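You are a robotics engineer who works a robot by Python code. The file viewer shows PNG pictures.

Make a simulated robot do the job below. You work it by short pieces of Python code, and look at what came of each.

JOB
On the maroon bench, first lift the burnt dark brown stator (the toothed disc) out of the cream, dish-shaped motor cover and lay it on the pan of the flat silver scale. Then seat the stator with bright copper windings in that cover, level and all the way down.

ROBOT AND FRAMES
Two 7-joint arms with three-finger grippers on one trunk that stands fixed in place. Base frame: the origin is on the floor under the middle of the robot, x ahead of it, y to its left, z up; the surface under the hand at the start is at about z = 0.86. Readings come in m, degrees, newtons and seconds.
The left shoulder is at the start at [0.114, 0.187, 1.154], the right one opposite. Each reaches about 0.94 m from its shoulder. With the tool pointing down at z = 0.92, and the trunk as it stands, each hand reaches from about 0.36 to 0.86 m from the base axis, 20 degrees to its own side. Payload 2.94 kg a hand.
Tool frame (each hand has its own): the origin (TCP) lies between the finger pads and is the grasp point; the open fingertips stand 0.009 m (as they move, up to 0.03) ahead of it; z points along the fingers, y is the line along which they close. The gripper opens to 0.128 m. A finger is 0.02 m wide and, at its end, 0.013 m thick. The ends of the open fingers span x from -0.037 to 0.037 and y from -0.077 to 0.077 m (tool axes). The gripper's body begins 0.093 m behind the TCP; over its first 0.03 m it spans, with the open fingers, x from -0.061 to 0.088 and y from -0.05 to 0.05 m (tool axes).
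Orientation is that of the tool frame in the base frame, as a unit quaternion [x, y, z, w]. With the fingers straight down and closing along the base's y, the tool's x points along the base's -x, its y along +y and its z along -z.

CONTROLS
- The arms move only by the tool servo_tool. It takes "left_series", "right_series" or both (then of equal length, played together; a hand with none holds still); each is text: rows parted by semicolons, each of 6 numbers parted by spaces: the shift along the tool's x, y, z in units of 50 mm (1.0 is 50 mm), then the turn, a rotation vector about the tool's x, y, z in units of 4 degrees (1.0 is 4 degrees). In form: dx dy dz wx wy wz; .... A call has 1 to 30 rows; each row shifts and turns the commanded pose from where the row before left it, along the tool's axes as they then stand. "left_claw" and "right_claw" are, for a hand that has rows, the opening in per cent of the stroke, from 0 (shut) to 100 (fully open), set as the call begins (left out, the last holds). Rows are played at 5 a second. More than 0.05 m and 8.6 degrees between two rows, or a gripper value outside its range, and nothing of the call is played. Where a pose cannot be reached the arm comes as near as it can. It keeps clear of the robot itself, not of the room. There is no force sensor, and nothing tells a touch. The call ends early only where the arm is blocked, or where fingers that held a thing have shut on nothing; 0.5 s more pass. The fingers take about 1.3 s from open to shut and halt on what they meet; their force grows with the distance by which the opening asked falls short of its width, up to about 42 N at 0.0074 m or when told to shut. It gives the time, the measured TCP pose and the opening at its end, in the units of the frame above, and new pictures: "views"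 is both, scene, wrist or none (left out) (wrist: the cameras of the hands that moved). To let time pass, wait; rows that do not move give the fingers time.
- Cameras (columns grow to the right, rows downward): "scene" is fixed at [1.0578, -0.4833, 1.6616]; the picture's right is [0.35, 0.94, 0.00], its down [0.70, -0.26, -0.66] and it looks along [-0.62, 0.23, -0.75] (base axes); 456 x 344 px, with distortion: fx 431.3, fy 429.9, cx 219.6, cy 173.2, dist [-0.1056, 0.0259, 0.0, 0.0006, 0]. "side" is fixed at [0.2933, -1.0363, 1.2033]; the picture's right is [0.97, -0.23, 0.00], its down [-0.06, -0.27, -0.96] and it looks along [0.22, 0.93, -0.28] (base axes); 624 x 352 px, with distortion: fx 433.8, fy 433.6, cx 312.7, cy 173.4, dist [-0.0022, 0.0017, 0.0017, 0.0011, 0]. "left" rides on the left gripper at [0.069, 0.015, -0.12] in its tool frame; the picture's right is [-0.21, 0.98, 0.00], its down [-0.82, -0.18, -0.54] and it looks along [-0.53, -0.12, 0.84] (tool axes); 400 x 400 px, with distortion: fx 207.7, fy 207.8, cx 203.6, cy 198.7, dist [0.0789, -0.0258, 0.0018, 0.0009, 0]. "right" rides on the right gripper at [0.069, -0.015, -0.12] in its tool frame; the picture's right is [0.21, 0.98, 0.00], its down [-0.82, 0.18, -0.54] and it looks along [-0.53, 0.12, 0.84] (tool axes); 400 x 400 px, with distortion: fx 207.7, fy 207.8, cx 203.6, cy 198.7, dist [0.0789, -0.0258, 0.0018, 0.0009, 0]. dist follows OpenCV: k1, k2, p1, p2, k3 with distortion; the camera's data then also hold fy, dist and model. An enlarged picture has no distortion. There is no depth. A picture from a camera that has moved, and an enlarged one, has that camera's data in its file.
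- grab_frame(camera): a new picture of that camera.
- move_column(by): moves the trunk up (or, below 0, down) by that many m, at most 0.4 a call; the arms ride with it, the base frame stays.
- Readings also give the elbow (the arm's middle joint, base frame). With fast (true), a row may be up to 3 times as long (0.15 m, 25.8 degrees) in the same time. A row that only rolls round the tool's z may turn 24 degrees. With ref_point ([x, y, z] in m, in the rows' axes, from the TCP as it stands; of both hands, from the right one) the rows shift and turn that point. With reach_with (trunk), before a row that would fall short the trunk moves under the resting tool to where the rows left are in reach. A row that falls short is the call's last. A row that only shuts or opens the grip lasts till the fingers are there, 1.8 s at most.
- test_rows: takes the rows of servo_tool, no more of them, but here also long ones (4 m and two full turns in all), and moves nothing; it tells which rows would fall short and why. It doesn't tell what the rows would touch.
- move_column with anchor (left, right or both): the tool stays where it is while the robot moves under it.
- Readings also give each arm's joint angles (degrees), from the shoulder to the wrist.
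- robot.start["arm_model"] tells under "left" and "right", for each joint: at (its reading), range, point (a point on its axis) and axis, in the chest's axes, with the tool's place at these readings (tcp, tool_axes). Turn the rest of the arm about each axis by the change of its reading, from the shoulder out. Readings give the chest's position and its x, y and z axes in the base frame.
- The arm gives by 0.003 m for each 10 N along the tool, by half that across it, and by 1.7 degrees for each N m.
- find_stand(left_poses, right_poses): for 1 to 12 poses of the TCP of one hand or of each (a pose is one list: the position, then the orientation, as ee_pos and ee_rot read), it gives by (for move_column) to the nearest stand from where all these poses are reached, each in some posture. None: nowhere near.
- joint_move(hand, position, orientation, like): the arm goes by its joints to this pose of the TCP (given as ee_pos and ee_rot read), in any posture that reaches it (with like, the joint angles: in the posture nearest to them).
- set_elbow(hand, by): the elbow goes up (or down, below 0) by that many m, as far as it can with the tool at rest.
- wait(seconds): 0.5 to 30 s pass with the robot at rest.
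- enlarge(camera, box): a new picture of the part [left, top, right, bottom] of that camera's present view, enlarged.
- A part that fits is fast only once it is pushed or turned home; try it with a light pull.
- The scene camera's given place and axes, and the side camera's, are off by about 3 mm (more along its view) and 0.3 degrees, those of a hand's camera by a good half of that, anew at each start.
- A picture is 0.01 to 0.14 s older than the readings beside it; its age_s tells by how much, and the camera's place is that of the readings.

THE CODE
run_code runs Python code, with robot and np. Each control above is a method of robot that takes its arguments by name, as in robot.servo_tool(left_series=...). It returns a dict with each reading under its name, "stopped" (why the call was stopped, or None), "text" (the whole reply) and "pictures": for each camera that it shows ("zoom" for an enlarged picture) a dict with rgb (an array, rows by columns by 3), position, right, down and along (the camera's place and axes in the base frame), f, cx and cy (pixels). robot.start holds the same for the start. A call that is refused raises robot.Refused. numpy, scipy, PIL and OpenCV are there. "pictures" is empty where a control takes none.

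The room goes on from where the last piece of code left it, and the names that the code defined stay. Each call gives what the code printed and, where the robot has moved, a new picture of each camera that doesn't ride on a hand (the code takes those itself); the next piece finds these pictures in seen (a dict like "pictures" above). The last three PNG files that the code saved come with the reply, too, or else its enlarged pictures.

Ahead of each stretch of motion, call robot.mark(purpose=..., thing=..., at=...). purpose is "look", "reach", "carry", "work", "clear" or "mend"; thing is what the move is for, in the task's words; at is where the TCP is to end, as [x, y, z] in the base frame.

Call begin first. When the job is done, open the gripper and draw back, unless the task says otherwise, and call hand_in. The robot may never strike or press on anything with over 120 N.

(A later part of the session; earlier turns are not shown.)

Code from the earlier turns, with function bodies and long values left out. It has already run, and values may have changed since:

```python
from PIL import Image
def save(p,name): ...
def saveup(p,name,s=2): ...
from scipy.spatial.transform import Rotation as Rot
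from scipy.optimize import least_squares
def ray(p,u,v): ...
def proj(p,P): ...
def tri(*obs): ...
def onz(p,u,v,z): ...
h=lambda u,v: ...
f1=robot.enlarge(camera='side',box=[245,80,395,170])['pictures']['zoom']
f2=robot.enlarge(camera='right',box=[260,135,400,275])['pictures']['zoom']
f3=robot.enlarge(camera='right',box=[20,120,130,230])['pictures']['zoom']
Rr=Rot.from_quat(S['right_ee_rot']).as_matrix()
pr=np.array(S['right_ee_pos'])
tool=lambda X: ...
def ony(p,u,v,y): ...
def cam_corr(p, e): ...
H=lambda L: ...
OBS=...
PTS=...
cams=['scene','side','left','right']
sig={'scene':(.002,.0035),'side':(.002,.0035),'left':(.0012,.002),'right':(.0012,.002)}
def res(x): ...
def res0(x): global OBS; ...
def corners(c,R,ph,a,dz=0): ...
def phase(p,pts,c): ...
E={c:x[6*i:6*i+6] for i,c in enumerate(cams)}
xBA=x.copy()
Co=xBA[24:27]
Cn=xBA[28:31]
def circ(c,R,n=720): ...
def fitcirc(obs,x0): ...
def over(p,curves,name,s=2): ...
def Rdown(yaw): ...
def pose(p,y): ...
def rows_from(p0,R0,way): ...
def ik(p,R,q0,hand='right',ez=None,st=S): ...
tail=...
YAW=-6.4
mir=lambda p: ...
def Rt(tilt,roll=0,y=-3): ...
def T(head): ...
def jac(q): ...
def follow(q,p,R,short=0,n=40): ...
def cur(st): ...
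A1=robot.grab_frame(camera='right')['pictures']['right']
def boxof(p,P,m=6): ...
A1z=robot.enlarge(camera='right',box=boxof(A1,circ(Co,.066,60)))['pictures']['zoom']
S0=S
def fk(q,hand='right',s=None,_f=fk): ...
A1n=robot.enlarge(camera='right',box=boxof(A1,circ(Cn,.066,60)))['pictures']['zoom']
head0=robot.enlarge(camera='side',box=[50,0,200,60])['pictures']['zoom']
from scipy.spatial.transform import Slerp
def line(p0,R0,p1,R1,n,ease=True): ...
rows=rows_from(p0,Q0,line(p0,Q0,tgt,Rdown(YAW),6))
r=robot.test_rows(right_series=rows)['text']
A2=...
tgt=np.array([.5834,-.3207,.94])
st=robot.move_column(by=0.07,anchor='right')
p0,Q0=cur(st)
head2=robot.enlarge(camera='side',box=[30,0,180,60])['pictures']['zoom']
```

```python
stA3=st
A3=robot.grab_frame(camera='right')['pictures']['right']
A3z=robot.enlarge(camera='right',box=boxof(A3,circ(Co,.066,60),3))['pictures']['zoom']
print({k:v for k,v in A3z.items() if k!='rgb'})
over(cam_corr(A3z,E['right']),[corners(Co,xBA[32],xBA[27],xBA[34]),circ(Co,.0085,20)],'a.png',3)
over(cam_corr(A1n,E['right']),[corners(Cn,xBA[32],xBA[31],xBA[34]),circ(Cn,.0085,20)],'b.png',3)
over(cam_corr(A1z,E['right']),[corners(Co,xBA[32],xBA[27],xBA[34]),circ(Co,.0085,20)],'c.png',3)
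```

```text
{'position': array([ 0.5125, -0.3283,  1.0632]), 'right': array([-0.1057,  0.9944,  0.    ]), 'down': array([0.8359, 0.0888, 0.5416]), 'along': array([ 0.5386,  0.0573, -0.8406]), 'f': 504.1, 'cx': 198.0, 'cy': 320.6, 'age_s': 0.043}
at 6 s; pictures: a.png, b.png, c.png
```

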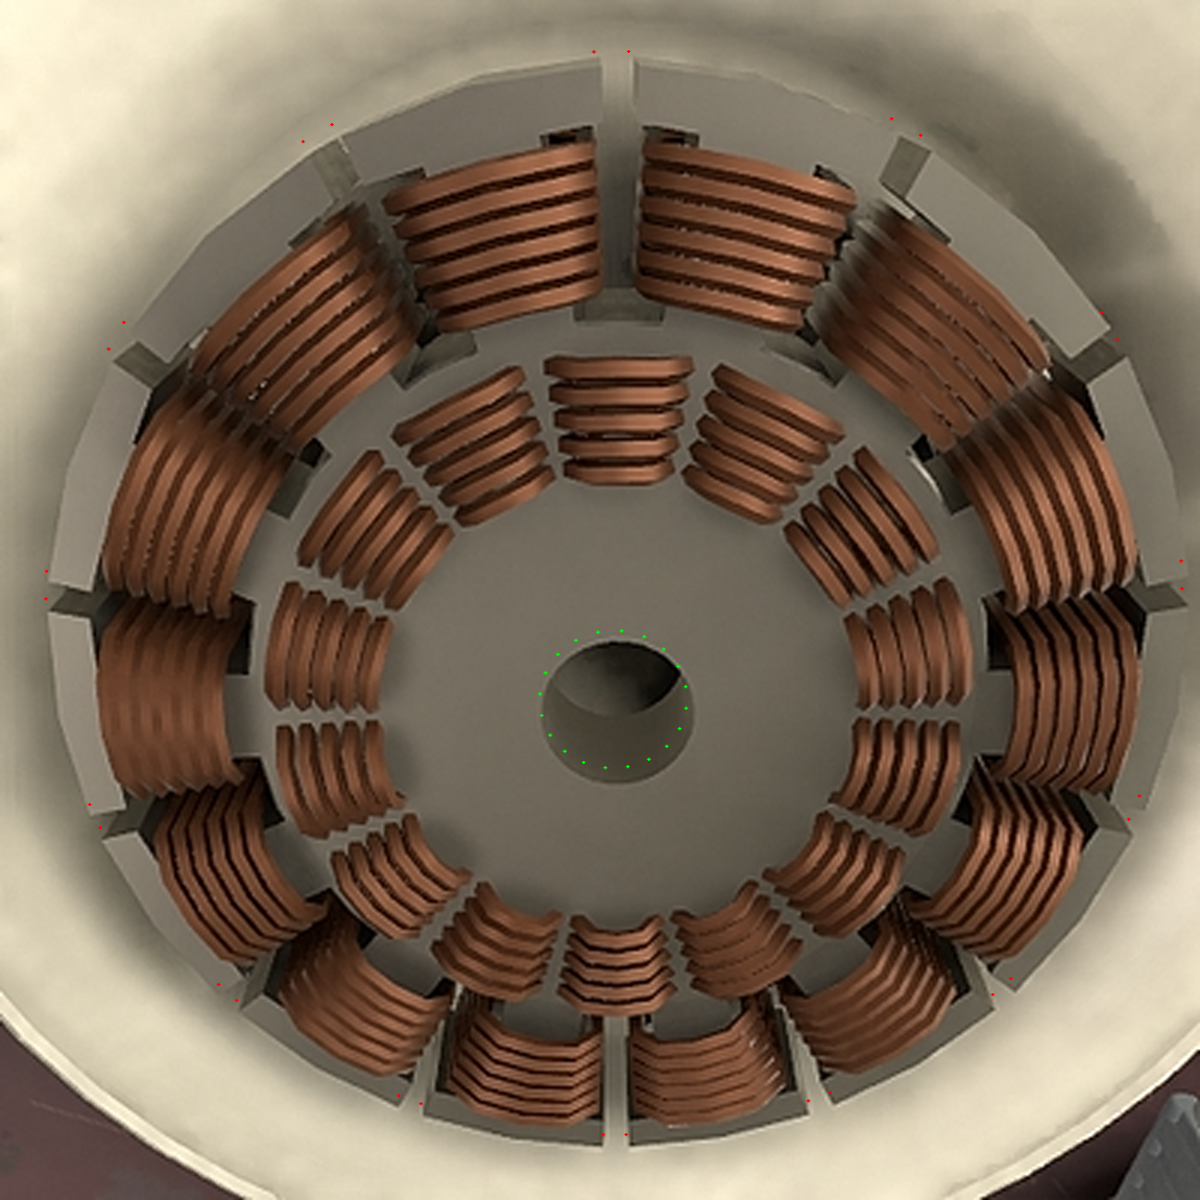

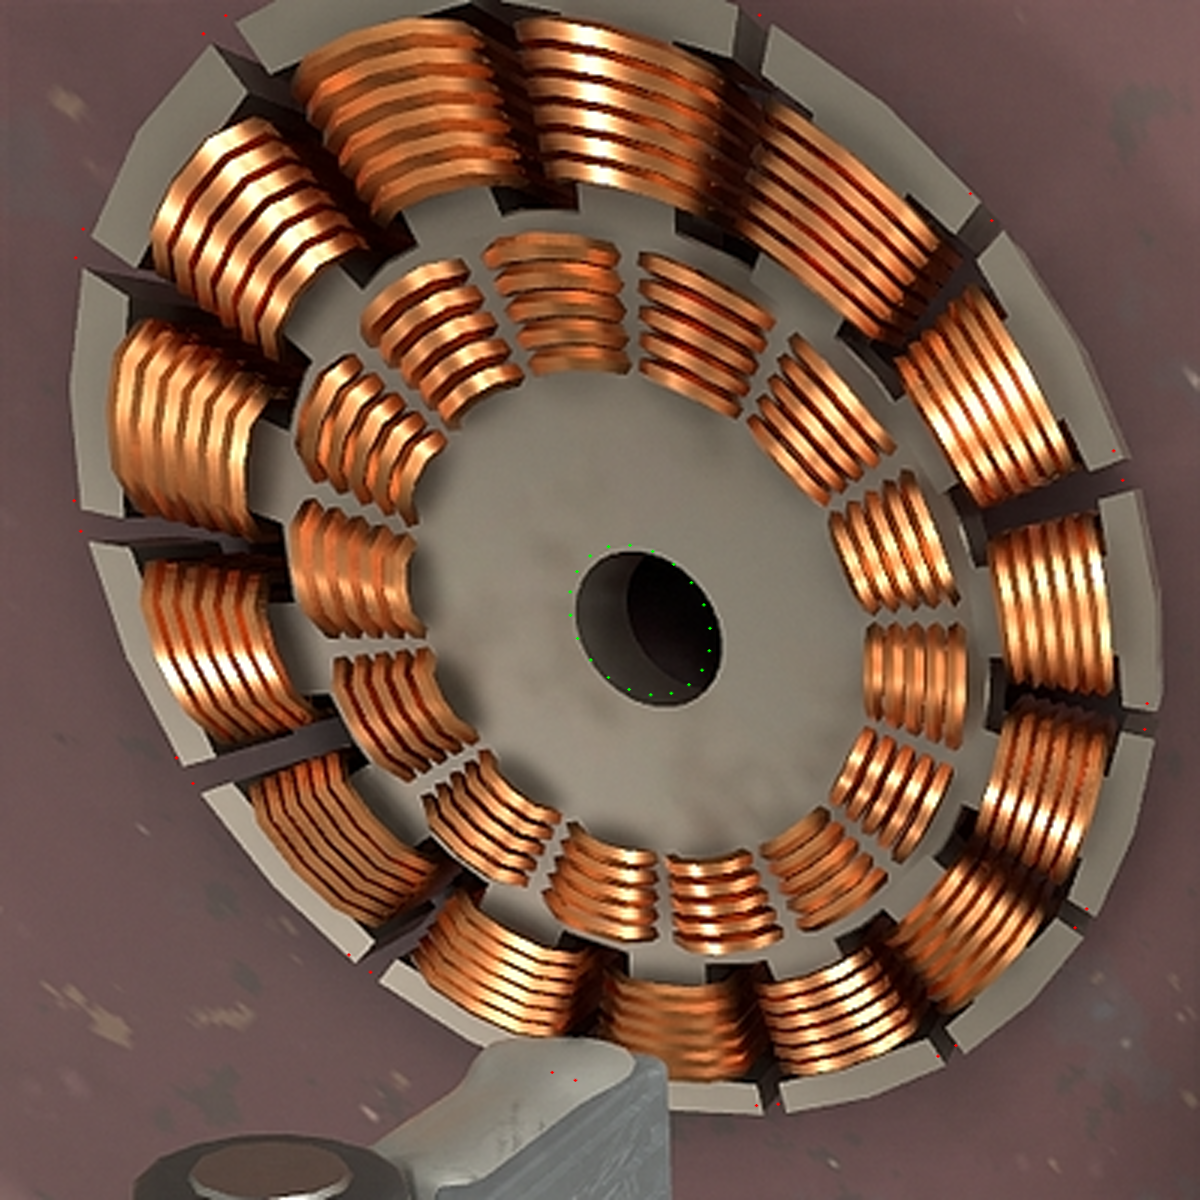

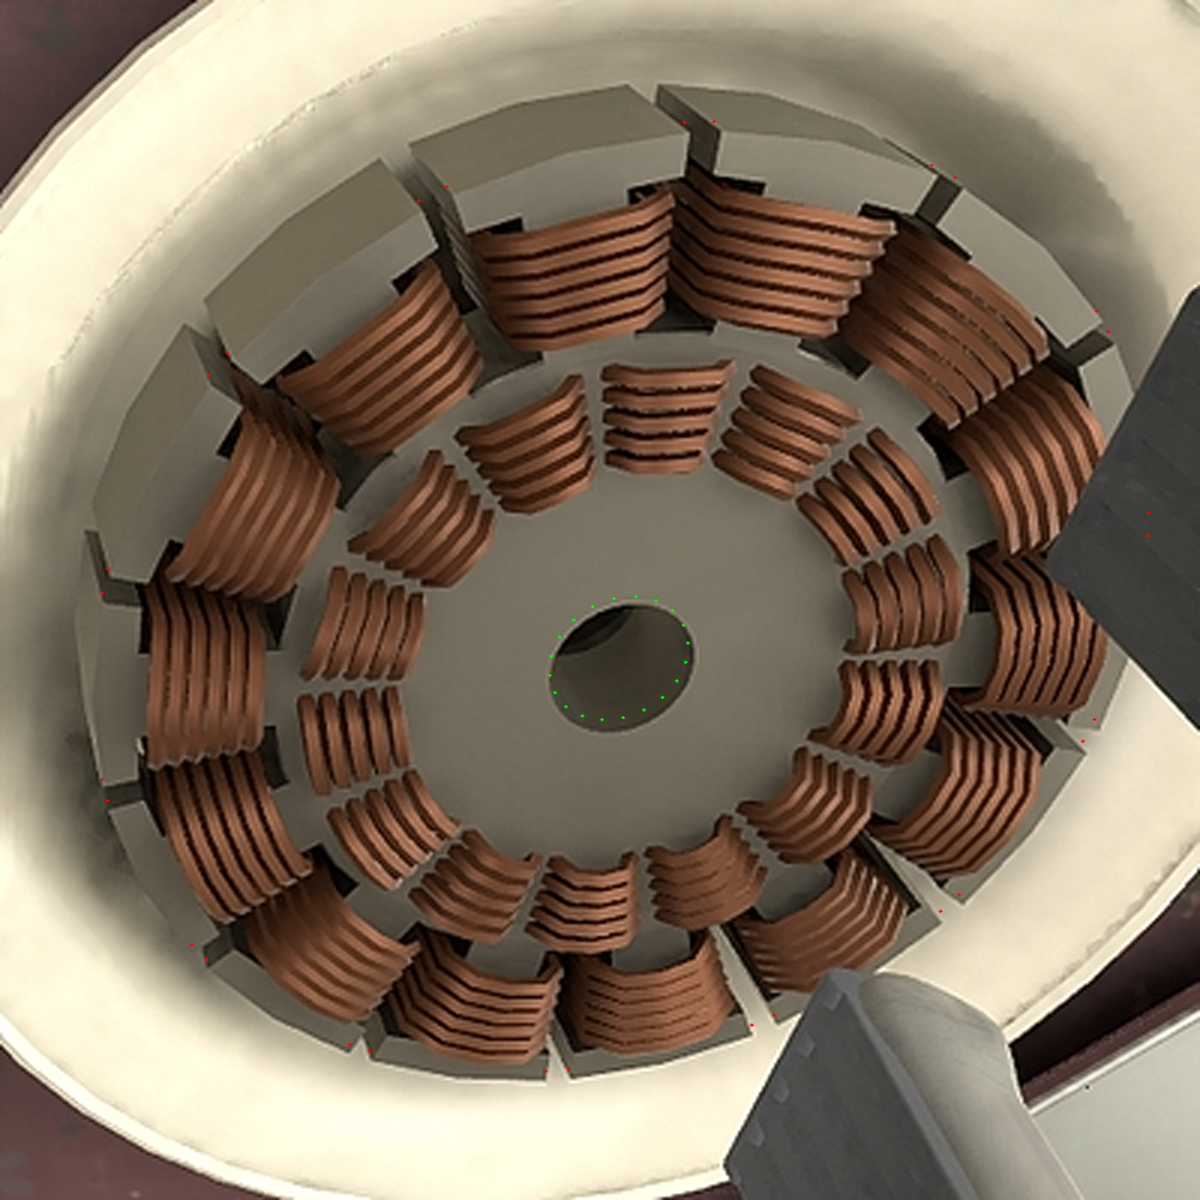

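```python
h3=lambda u,v:((u+.5)/3-.5,(v+.5)/3-.5)
H3=lambda L:np.array([h3(*x) for x in L])
OB=[dict(c=c,p=p,s=s,pts=pts,hc=hc,shot=('R0' if c=='right' else None)) for c,p,s,pts,hc in OBS]
OB+=[dict(c='right',p=A3z,s='o',shot='A3',hc=h3(618,711),pts=H3([(601,64),(635,64),(899,136),(929,150),(1110,327),(1126,357),(1186,577),(1186,603),(1143,810),(1131,832),(1015,991),(993,1008),(833,1105),(808,1114),(629,1146),(604,1146),(424,1114),(401,1105),(241,1009),(221,992),(103,838),(92,814),(50,611),(50,582),(114,362),(131,334),(310,153),(341,138)])),
dict(c='right',p=A1n,s='n',shot='A1',hc=h3(648.5,629.5),pts=H3([(237,22),(212,44),(91,236),(84,268),(82,510),(89,541),(184,767),(201,793),(359,962),(380,981),(762,1114),(786,1113),(944,1064),(962,1053),(1082,936),(1094,917),(1153,737),(1154,711),(1130,491),(1120,460),(999,232),(975,203),(771,28)])),
dict(c='right',p=A1z,s='o',shot='A1',hc=h3(621,667.5),pts=H3([(449,196),(421,208),(687,132),(719,132),(936,176),(961,189),(1102,324),(1113,345),(1097,729),(1085,753),(961,903),(942,921),(777,1023),(752,1034),(571,1077),(546,1079),(370,1059),(351,1052),(206,967),(107,808),(103,787),(104,601),(109,578),(230,362)]))]
# pad corners in the tool frame: (pic, pixel, x sign/pos, y, which end)
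FING=[(f2,(362,88),.027,1,1,0),(f2,(281,246),.027,-1,1,0),(f2,(160,472),-.027,1,1,0),(f2,(97,588),-.027,-1,1,0),(f2,(527,200),.027,1,1,1),(f2,(410,376),.027,-1,1,1),(f2,(250,640),-.027,1,1,1),(f2,(172,742),-.027,-1,1,1),
(f3,(612,200),0,1,-1,0),(f3,(619,405),0,-1,-1,0),(f3,(435,335),0,1,-1,1),(f3,(460,566),0,-1,-1,1),
(f1,(372,469),.027,1,1,0),(f1,(479,465),.027,-1,1,0),(f1,(664,454),-.027,1,1,0),(f1,(368,308),.027,1,1,1),(f1,(476,305),.027,-1,1,1)]
shots=['R0','A1','A3']
def resB(x):
    E={c:x[6*i:6*i+6] for i,c in enumerate(cams)};r=[]
    for c in cams: r+=list(E[c][:3]/sig[c][0]/np.array([1,1,2]))+list(E[c][3:]/sig[c][1])
    g=x[47:52] # tip z, top z, half width, pad y, pair x
    r+=[(g[0]-.008)/.002,(g[3]-.0643)/.0004,(g[4]-.027)/.0005]
    N_={s:x[52+6*i:58+6*i] for i,s in enumerate(shots)};N_[None]=np.zeros(6)
    for s in shots: r+=list(N_[s][:3]/.0003)+list(N_[s][3:]/.001)
    for o in OB:
        q=cam_corr(o['p'],E[o['c']]+N_[o['shot']]);s=x[24:28] if o['s']=='o' else x[28:32];R=x[32] if o['s']=='o' else x[33]
        m=proj(q,corners(s[:3],R,s[3],x[34]))
        for u in o['pts']:
            d=m-u;r+=list(d[np.argmin((d**2).sum(1))]/.7)
        r+=list((proj(q,s[:3])[0]-o['hc'])/.5)
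    for i,o in enumerate(PTS):
        for c,p,uv in o: r+=list((proj(cam_corr(p,E[c]),x[35+3*i:38+3*i])[0]-uv)/.7)
    for p,uv,xc,sx,sy,e in FING:
        P=pr+Rr@np.array([np.sign(xc)*g[4]+sx*g[2],sy*g[3],g[e]])
        r+=list((proj(cam_corr(p,E['side' if p is f1 else 'right']),P)[0]-h(*uv))/2.5)
    return np.array(r)
f=least_squares(resB,np.r_[xBA,.007,-.023,.0095,.0641,.027,np.zeros(18)],x_scale=.001,loss='soft_l1');x=f.x
sd=np.sqrt(np.diag(np.linalg.inv(f.jac.T@f.jac)))
print(x[:24].reshape(4,6));print(x[24:35],sd[24:35]);print(x[35:47].reshape(-1,3));print(x[47:52],sd[47:52]);print(x[52:].reshape(-1,6));print(np.median(abs(f.fun)),f.fun[-34:].round(1))
E={c:x[6*i:6*i+6] for i,c in enumerate(cams)};xB=x.copy();Co=xB[24:27];Cn=xB[28:31];G=xB[47:52]
def pads(st,w=None,tip=None):
    p,Q=cur(st);w=w or st['right_gripper_width'];tip=tip or G[0];out=[]
    for xc,sy in [(.027,1),(-.027,1),(0,-1)]:
        for t in np.linspace(-1,1,7): out.append([xc+.01*t,sy*w/2,tip])
        for t in np.linspace(0,.03,7): out+= [[xc-.01,sy*w/2,tip-t],[xc+.01,sy*w/2,tip-t]]
    return p+Q.apply(out)
v1=robot.enlarge(camera='side',box=[315,155,440,250])['pictures']['zoom']
v2=robot.enlarge(camera='scene',box=[160,185,275,290])['pictures']['zoom']
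cv=[corners(Co,xB[32],xB[27],xB[34]),pads(st)]
over(cam_corr(v1,E['side']),cv,'a.png');over(cam_corr(v2,E['scene']),cv,'b.png',3);over(cam_corr(A3,E['right']),cv,'c.png',3)
```

```text
[[ 0.0007   0.00068 -0.00671  0.00082 -0.00081 -0.00185]
 [ 0.00141  0.00105  0.00633 -0.00416  0.0004   0.00251]
 [ 0.00093 -0.00096 -0.00309  0.00247  0.00021  0.00115]
 [-0.00036  0.00204  0.00326 -0.00112 -0.001    0.00001]]
[ 0.58586 -0.31856  0.89849  0.11149  0.49418 -0.49467  0.88828  0.13617
  0.06455  0.06455  0.02574] [0.0005  0.00037 0.00144 0.00142 0.00043 0.00039 0.00141 0.0014  0.00015
 0.00013 0.00043]
[[ 0.77222 -0.25079  0.88054]
 [ 0.81436 -0.20826  0.88111]
 [ 0.8314  -0.225    0.88085]
 [ 0.7892  -0.26737  0.88067]]
[ 0.00745 -0.02178  0.00971  0.06505  0.02695] [0.00135 0.00139 0.0002  0.0004  0.00025]
[[ 0.00009  0.00045 -0.00004 -0.00113  0.00021  0.00069]
 [-0.00002 -0.00013 -0.00013 -0.00004 -0.00045  0.00035]
 [-0.00012 -0.00024  0.00004  0.00058 -0.00008 -0.00055]]
0.5293007462461219 [ 1.  -0.5  0.4 -0.7  0.  -0.1  1.2 -1.9 -0.8 -0.  -0.5  0.8 -0.9 -1.6
 -0.   0.9 -0.9  0.  -1.  -0.5  1.2  1.7  0.8  2.  -0.3  0.3 -0.3 -0.1
 -0.   0.2 -0.2 -0.3 -0.1 -0.6]
at 6 s; pictures: a.png, b.png, c.png
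```

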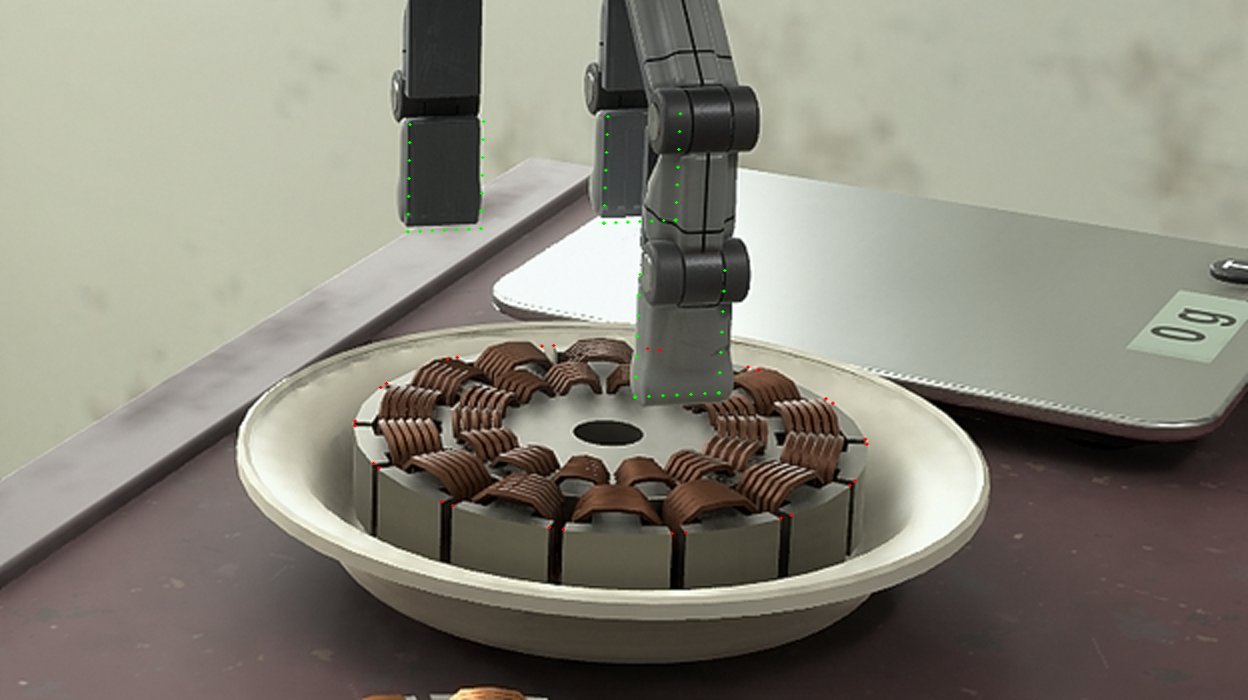

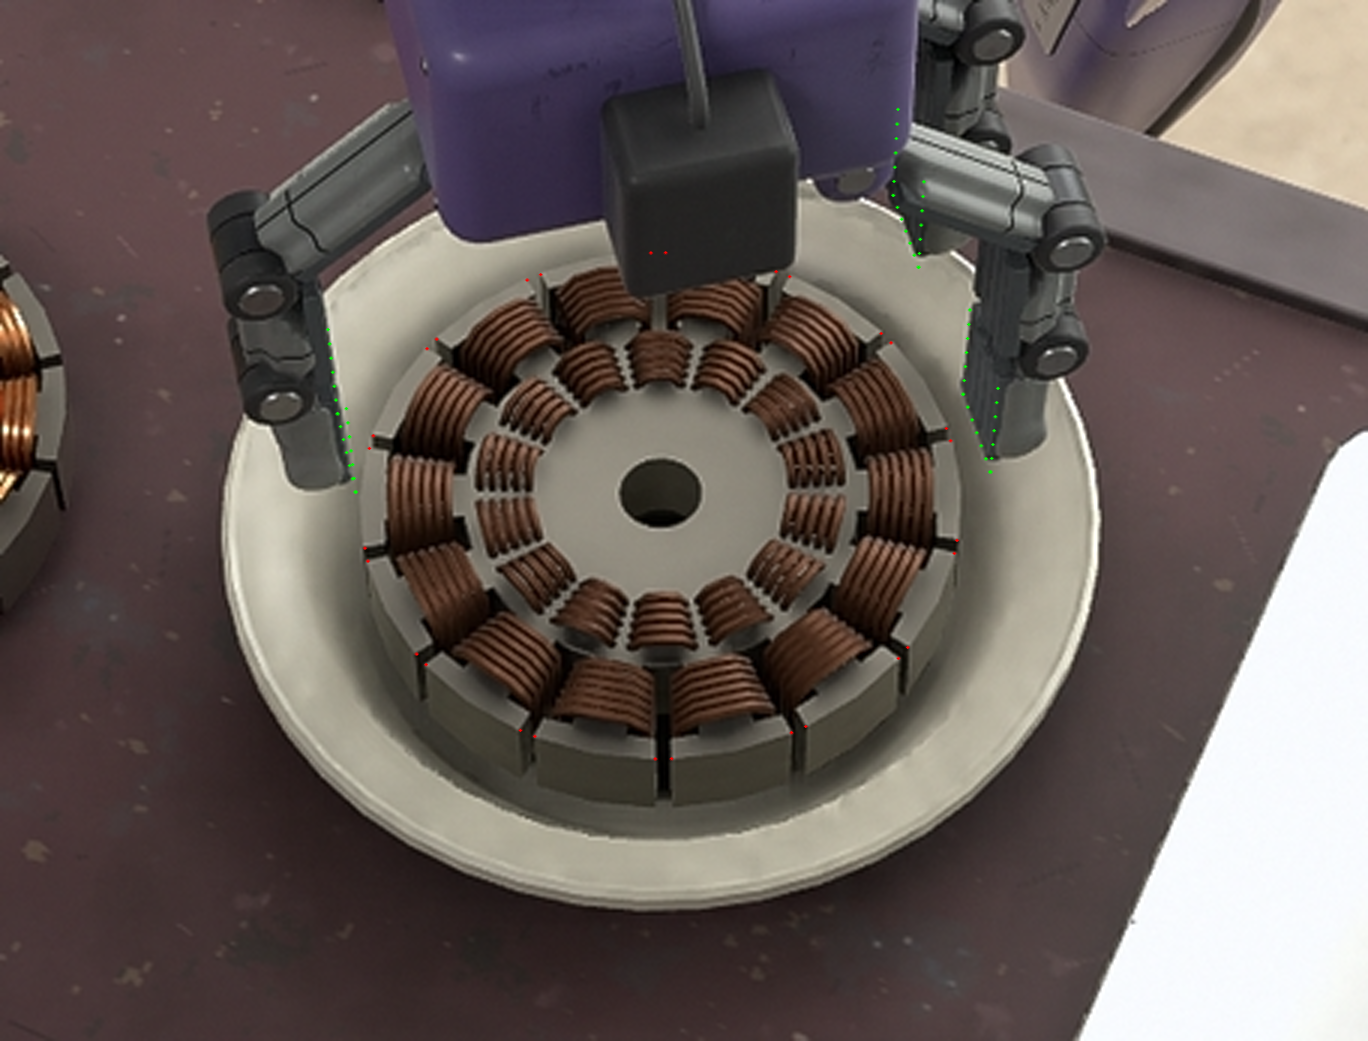

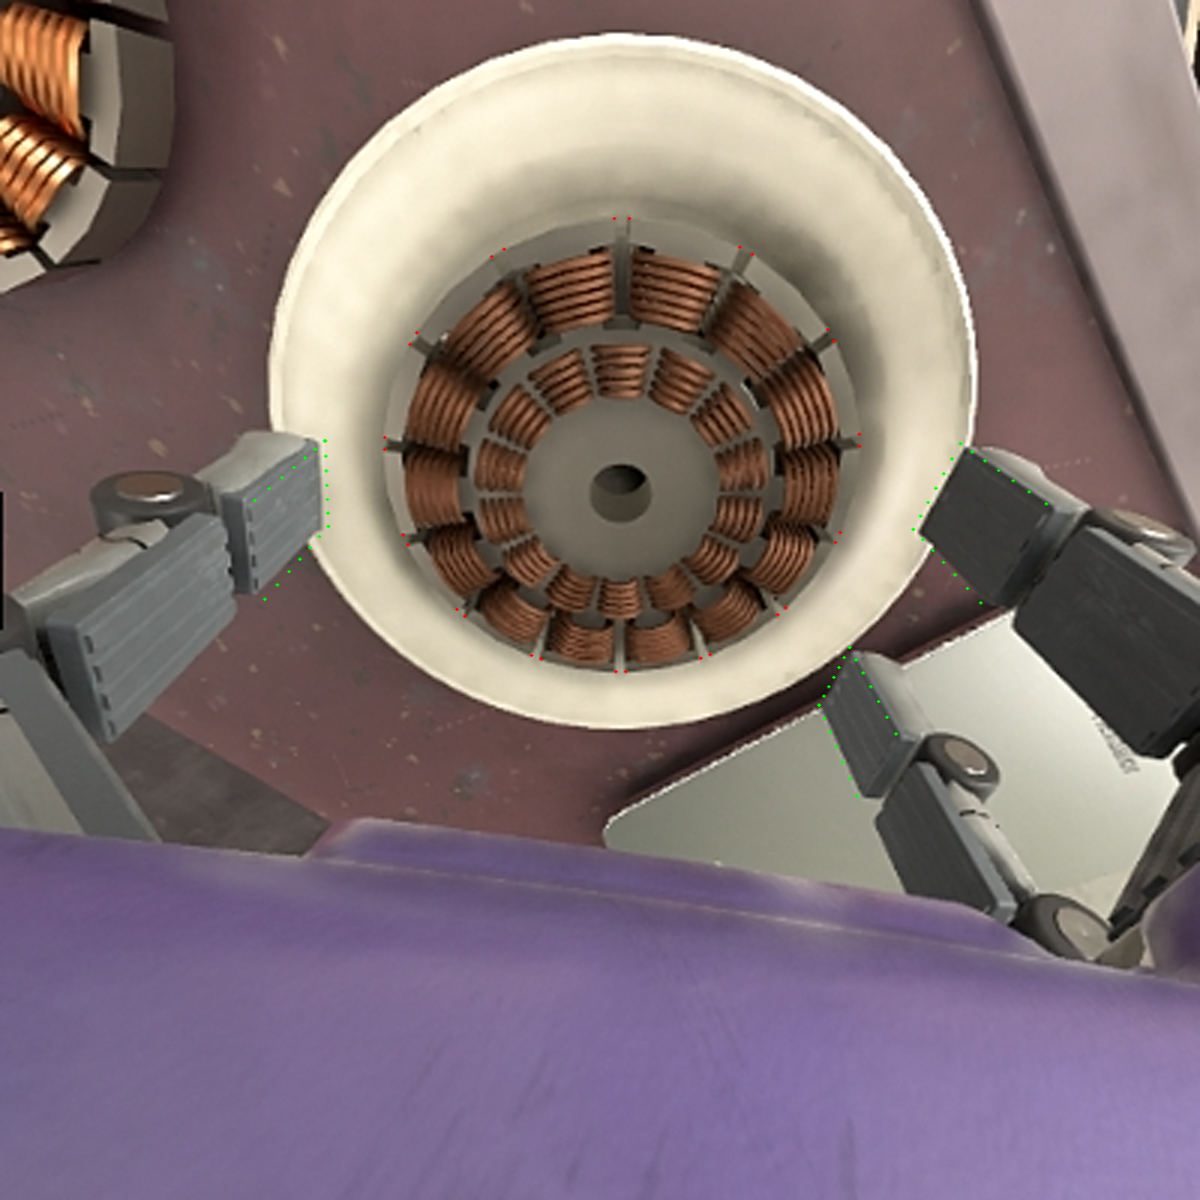

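```python
FG=[dict(c=('side' if p is f1 else 'right'),p=p,uv=h(*uv),xc=xc,sx=sx,sy=sy,e=e,st=S0) for p,uv,xc,sx,sy,e in FING]
FG+=[dict(c='side',p=v1,uv=h(*uv),xc=xc,sx=sx,sy=1,e=e,st=stA3) for uv,xc,sx,e in [((408,225),.027,1,0),((478,222),.027,-1,0),((603,216),-.027,1,0),((409,120),.027,1,1),((479,118),.027,-1,1)]]
FG+=[dict(c='scene',p=v2,uv=h3(*uv),xc=xc,sx=sx,sy=sy,e=0,st=stA3) for uv,xc,sx,sy in [((349,482),0,-1,-1),((989,461),-.027,-1,1),((918,256),.027,-1,1)]]
def resB(x):
    E={c:x[6*i:6*i+6] for i,c in enumerate(cams)};r=[]
    for c in cams: r+=list(E[c][:3]/sig[c][0]/np.array([1,1,3]))+list(E[c][3:]/sig[c][1])
    g=x[47:52]
    r+=[(g[0]-.0087)/.0002,(g[3]-.0643)/.0003,(g[4]-.027)/.0005]
    N_={s:x[52+6*i:58+6*i] for i,s in enumerate(shots)};N_[None]=np.zeros(6)
    for s in shots: r+=list(N_[s][:3]/.0003)+list(N_[s][3:]/.001)
    for o in OB:
        q=cam_corr(o['p'],E[o['c']]+N_[o['shot']]);s=x[24:28] if o['s']=='o' else x[28:32];R=x[32] if o['s']=='o' else x[33]
        m=proj(q,corners(s[:3],R,s[3],x[34]))
        for u in o['pts']:
            d=m-u;r+=list(d[np.argmin((d**2).sum(1))]/.7)
        r+=list((proj(q,s[:3])[0]-o['hc'])/.5)
    for i,o in enumerate(PTS):
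        for c,p,uv in o: r+=list((proj(cam_corr(p,E[c]),x[35+3*i:38+3*i])[0]-uv)/.7)
    for o in FG:
        p,Q=cur(o['st']);P=p+Q.apply([np.sign(o['xc'])*g[4]+o['sx']*g[2],o['sy']*g[3],g[o['e']]])
        r+=list((proj(cam_corr(o['p'],E[o['c']]),P)[0]-o['uv'])/(2.5 if o['c']=='right' else 1.2))
    return np.array(r)
f=least_squares(resB,xB,x_scale=.001,loss='soft_l1');x=f.x
sd=np.sqrt(np.diag(np.linalg.inv(f.jac.T@f.jac)))
print(x[:24].reshape(4,6));print(x[24:35],sd[24:35]);print(x[35:47].reshape(-1,3));print(x[47:52],sd[47:52]);print(x[52:].reshape(-1,6));print(np.median(abs(f.fun)),f.fun[-50:].round(1))
E={c:x[6*i:6*i+6] for i,c in enumerate(cams)};xB=x.copy();Co=xB[24:27];Cn=xB[28:31];G=xB[47:52]
p0,Q0=cur(st);print('disc in tool',Q0.inv().apply(Co-p0))
```

```text
[[ 0.00111  0.00219 -0.00781  0.00049 -0.00048 -0.00043]
 [ 0.00128  0.00103  0.00463 -0.00689  0.00076  0.00283]
 [ 0.0019  -0.00118 -0.00167  0.00333  0.00057  0.00159]
 [-0.00028  0.00129  0.00509 -0.00108 -0.00153  0.00026]]
[ 0.58655 -0.3183   0.89582  0.11092  0.49449 -0.49481  0.88589  0.13546
  0.06476  0.0647   0.02572] [0.00026 0.00029 0.00042 0.00131 0.00029 0.00036 0.00046 0.00126 0.00013
 0.00013 0.00043]
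[[ 0.77354 -0.25051  0.87742]
 [ 0.81586 -0.20788  0.87787]
 [ 0.83292 -0.22468  0.87765]
 [ 0.79055 -0.26716  0.87758]]
[ 0.00868 -0.02036  0.00961  0.0647   0.02687] [0.0002  0.0004  0.00014 0.00027 0.00017]
[[ 0.00002  0.00032 -0.00021 -0.00084 -0.00002  0.00077]
 [-0.00014 -0.00015 -0.00014 -0.00005 -0.00073  0.00029]
 [ 0.00002 -0.00023  0.00025  0.00054  0.00015 -0.00038]]
0.542819804444546 [ 1.1 -0.6  0.5 -0.9  0.   0.   1.2 -1.8 -0.8 -0.1 -0.4  0.6 -1.  -1.4
  0.   0.9 -1.   0.3 -1.  -0.5  1.2  1.9  0.8  1.9 -0.2  0.1 -0.7 -0.7
 -0.2 -0.3  0.1 -0.5 -0.3 -1.1 -0.2  0.4 -0.3  0.3 -0.4  0.5  0.3  1.
  0.5  0.7  0.3  0.8 -0.   0.4 -0.2  1. ]
disc in tool [-0.00354  0.0023   0.04559]
at 6 s; pictures: none, as the robot has not moved
```

```python
def grasp_xy(C,yaw): return np.array(C)-Rdown(yaw).apply([0,.00115,0])
tgt=grasp_xy(Co,YAW)+[0,0,.011]
robot.mark(purpose='reach',thing='burnt dark brown stator',at=[float(v) for v in tgt-[0,0,.01]])
p0,Q0=cur(st)
mid=np.r_[tgt[:2],0]
way=[(np.r_[p0[:2]+(tgt-p0)[:2]*a,p0[2]+(tgt[2]-p0[2])*b],Rdown(YAW)) for a,b in [(.5,.25),(.9,.6),(1,.87),(1,1)]]
st=robot.servo_tool(right_series=rows_from(p0,Q0,way));print(tgt,st['text'])
def look(C,ph,tag=None,R=.0647):
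    global st
    g=robot.grab_frame(camera='right');W=g['pictures']['right']
    if 'right_ee_pos' in g: st=g
    Wz=robot.enlarge(camera='right',box=[85,45,345,305])['pictures']['zoom']
    P=np.vstack([circ(C,.097,40),circ(C+[0,0,.03],.08,40),circ(C-[0,0,.03],.07,40)])
    a=robot.enlarge(camera='side',box=boxof(S0['pictures']['side'],P,3))['pictures']['zoom']
    b=robot.enlarge(camera='scene',box=boxof(S0['pictures']['scene'],P,0))['pictures']['zoom']
    cv=[corners(C,R,ph,xB[34]),pads(st)]
    over(cam_corr(a,E['side']),cv,'a.png');over(cam_corr(b,E['scene']),cv,'b.png',3);over(cam_corr(Wz,E['right']),cv,'c.png',3)
    return dict(W=W,Wz=Wz,side=a,scene=b,st=st)
K4=look(Co,xB[27]);print(cur(st)[0],cur(st)[1].inv().apply(Co-cur(st)[0]))
```

```text
[ 0.58643 -0.31944  0.90682] time_s: 7.1
left_ee_pos: [0.5443, -0.0116, 1.275]
left_ee_rot: [-0.001, 1.0, 0.001, 0.0]
left_gripper_width: 0.1282
left_joint angles: [131.6, 46.6, -58.4, 83.7, 108.2, -115.1, 73.6]
left_elbow: [0.4298, 0.2695, 1.3614]
right_ee_pos: [0.5863, -0.3198, 0.9065]
right_ee_rot: [0.054, 0.999, 0.0, 0.0]
right_gripper_width: 0.1282
right_joint angles: [62.5, 67.8, -27.4, 96.2, 73.2, -99.0, 40.1]
right_elbow: [0.2911, -0.4822, 1.0989]
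right joints allow a turn about the tool's z of: [140.0, -210.0]
trunk travel left (down, up): [-0.424, 0.124]
chest position: [0.0505, 0.0004, 1.215]
chest axes: [[0.8913, 0.0, -0.4534], [0.0, 1.0, 0.0001], [0.4534, -0.0001, 0.8913]]
[ 0.5863 -0.3198  0.9065] [-0.00009  0.00152  0.01068]
at 7 s; pictures: scene, side, a.png, b.png, c.png
```

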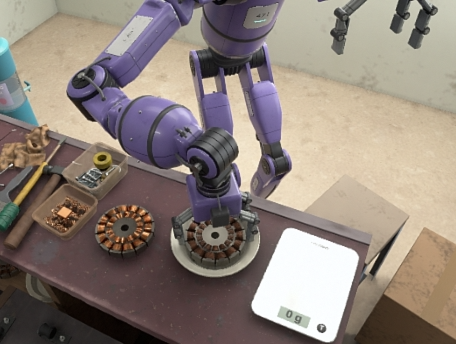

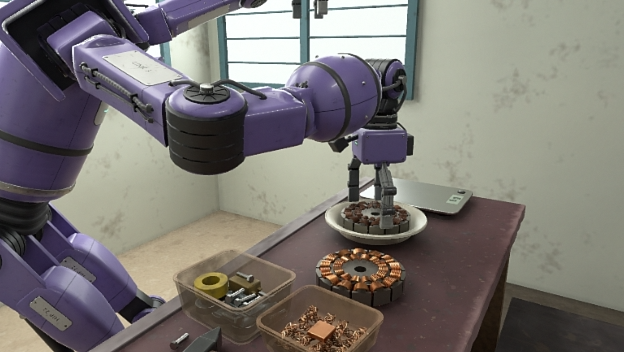

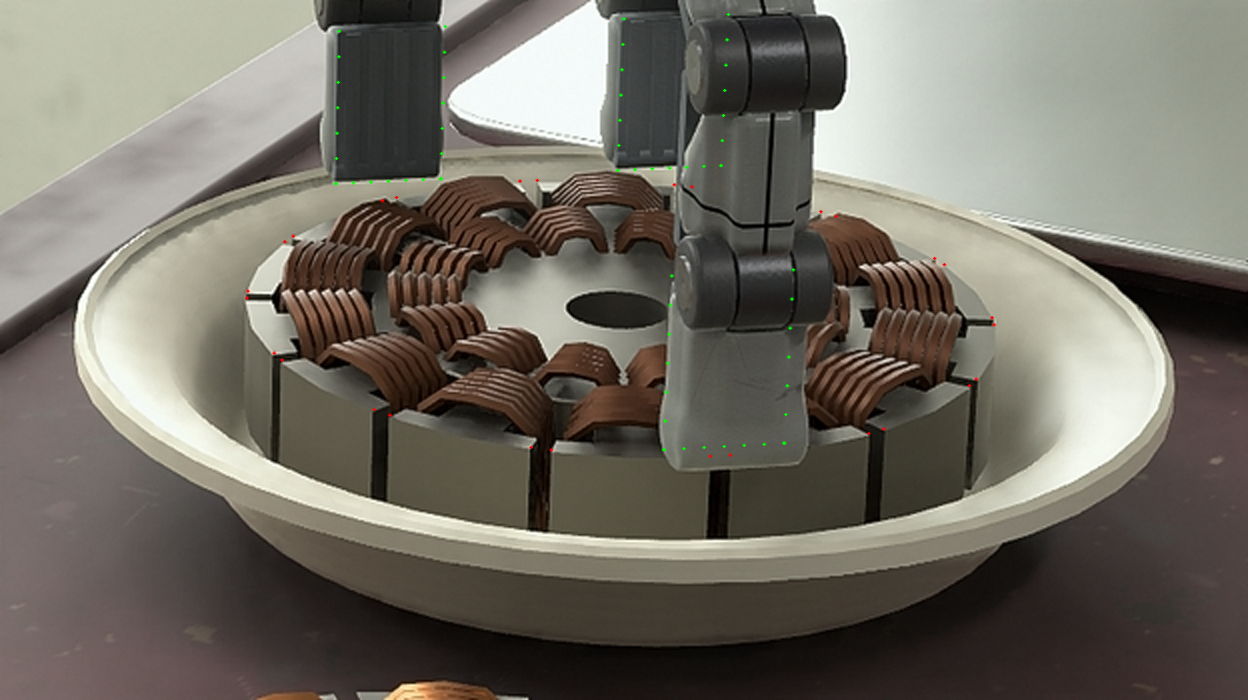

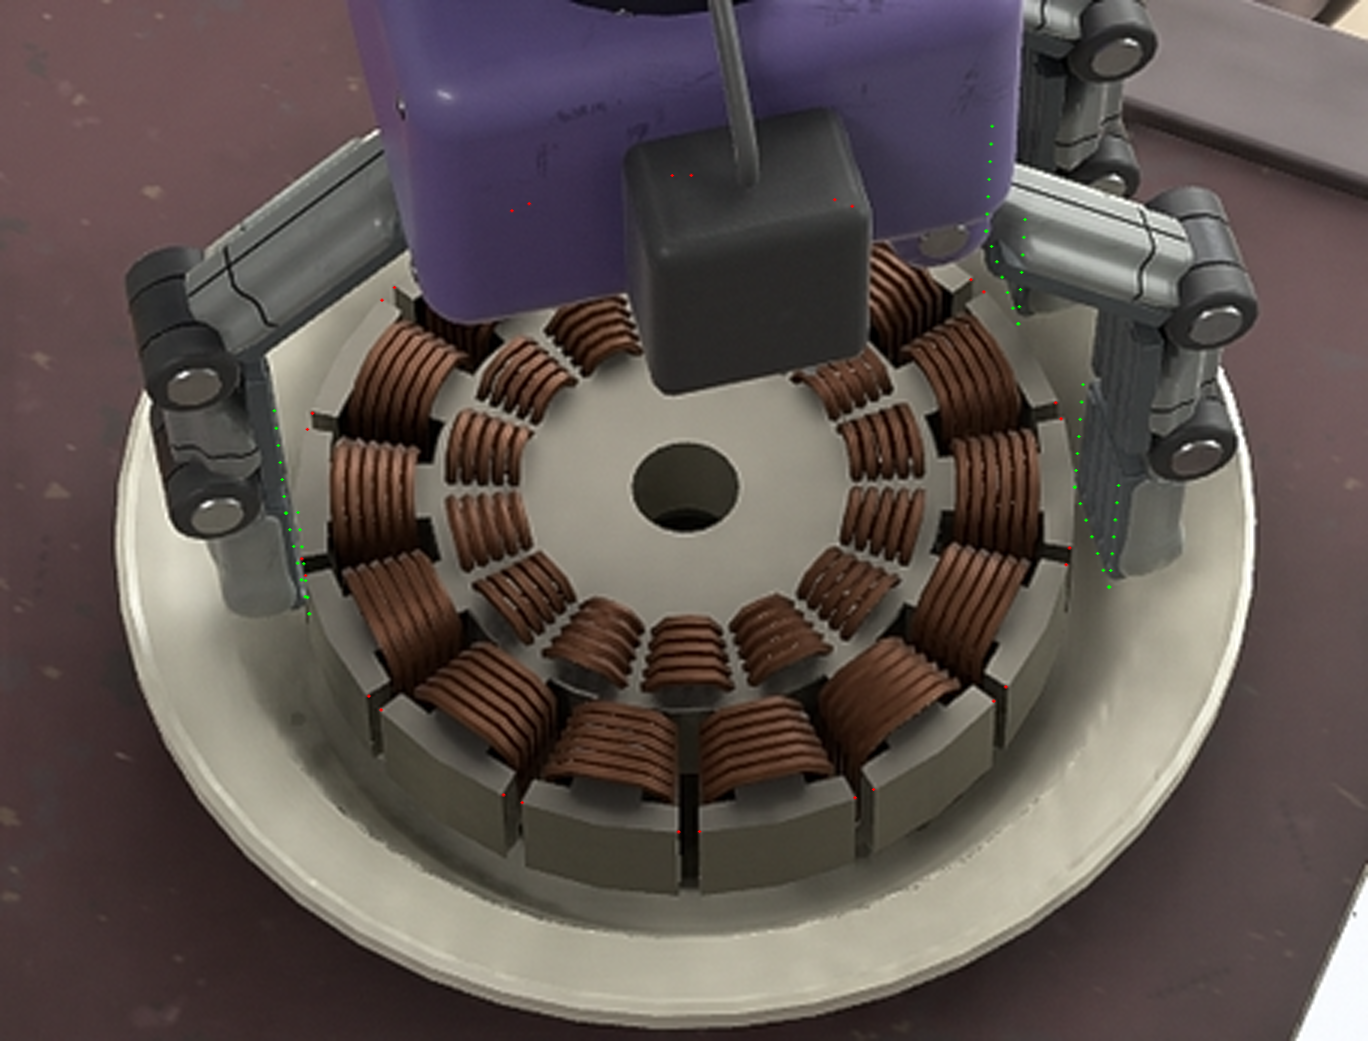

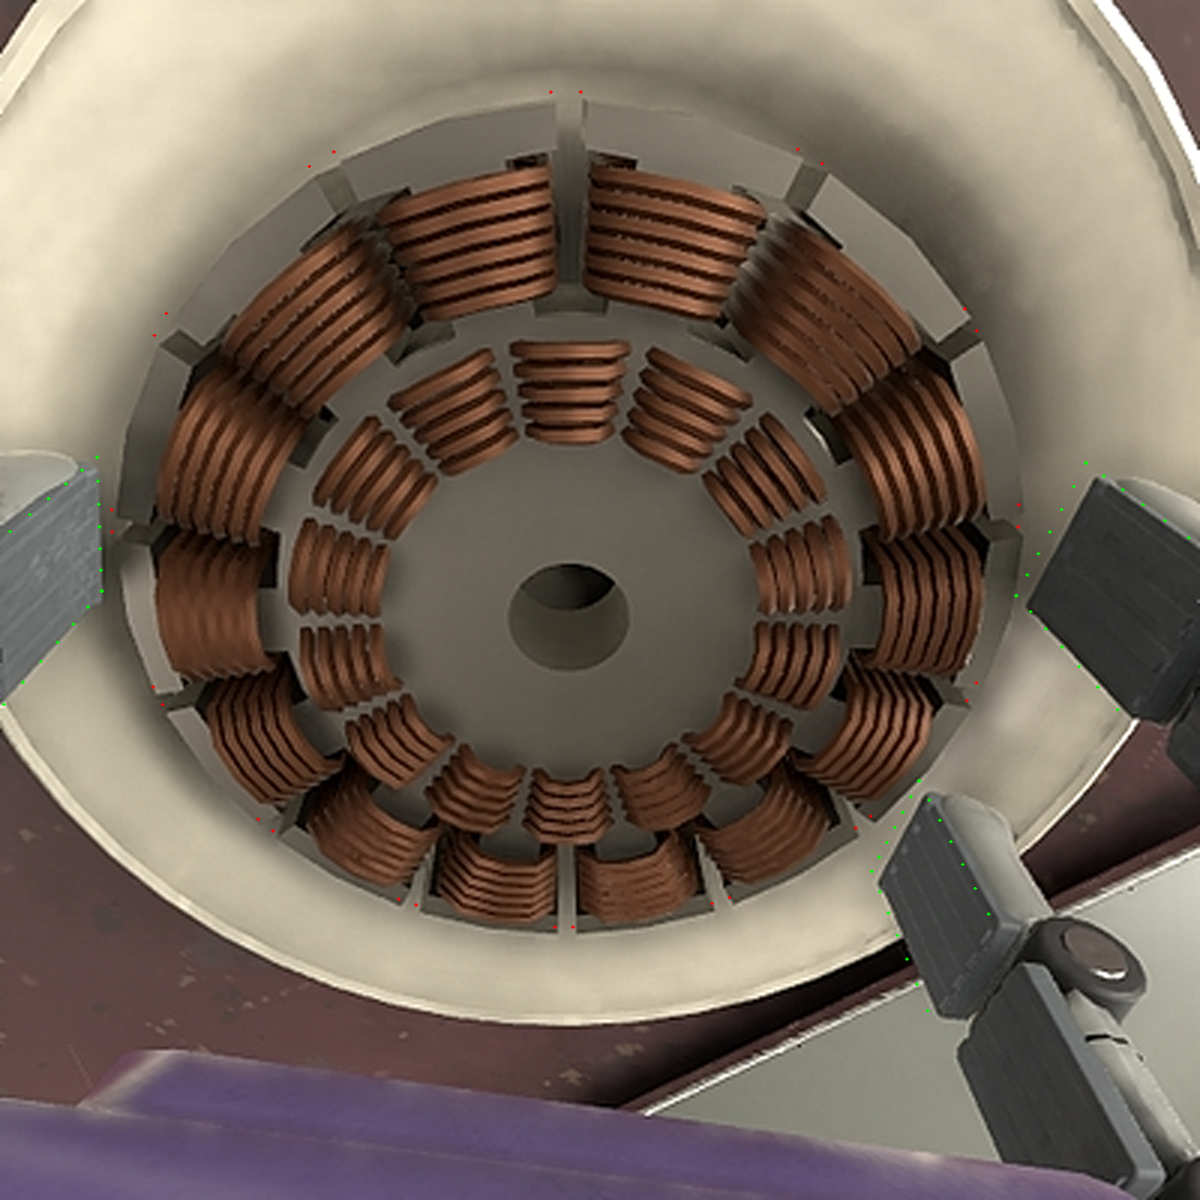

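```python
st=robot.servo_tool(right_series='0 0 0.05 0 0 0; 0 0 0.06 0 0 0; 0 0 0.055 0 0 0; 0 0 0.035 0 0 0');print(st['stopped'],st['right_ee_pos'],st['right_ee_rot'],st['right_gripper_width'])
K5=look(Co,xB[27])
```

```text
None [0.5874, -0.3209, 0.9002] [0.054, 0.999, 0.0, 0.001] 0.1282
at 8 s; pictures: scene, side, a.png, b.png, c.png
```

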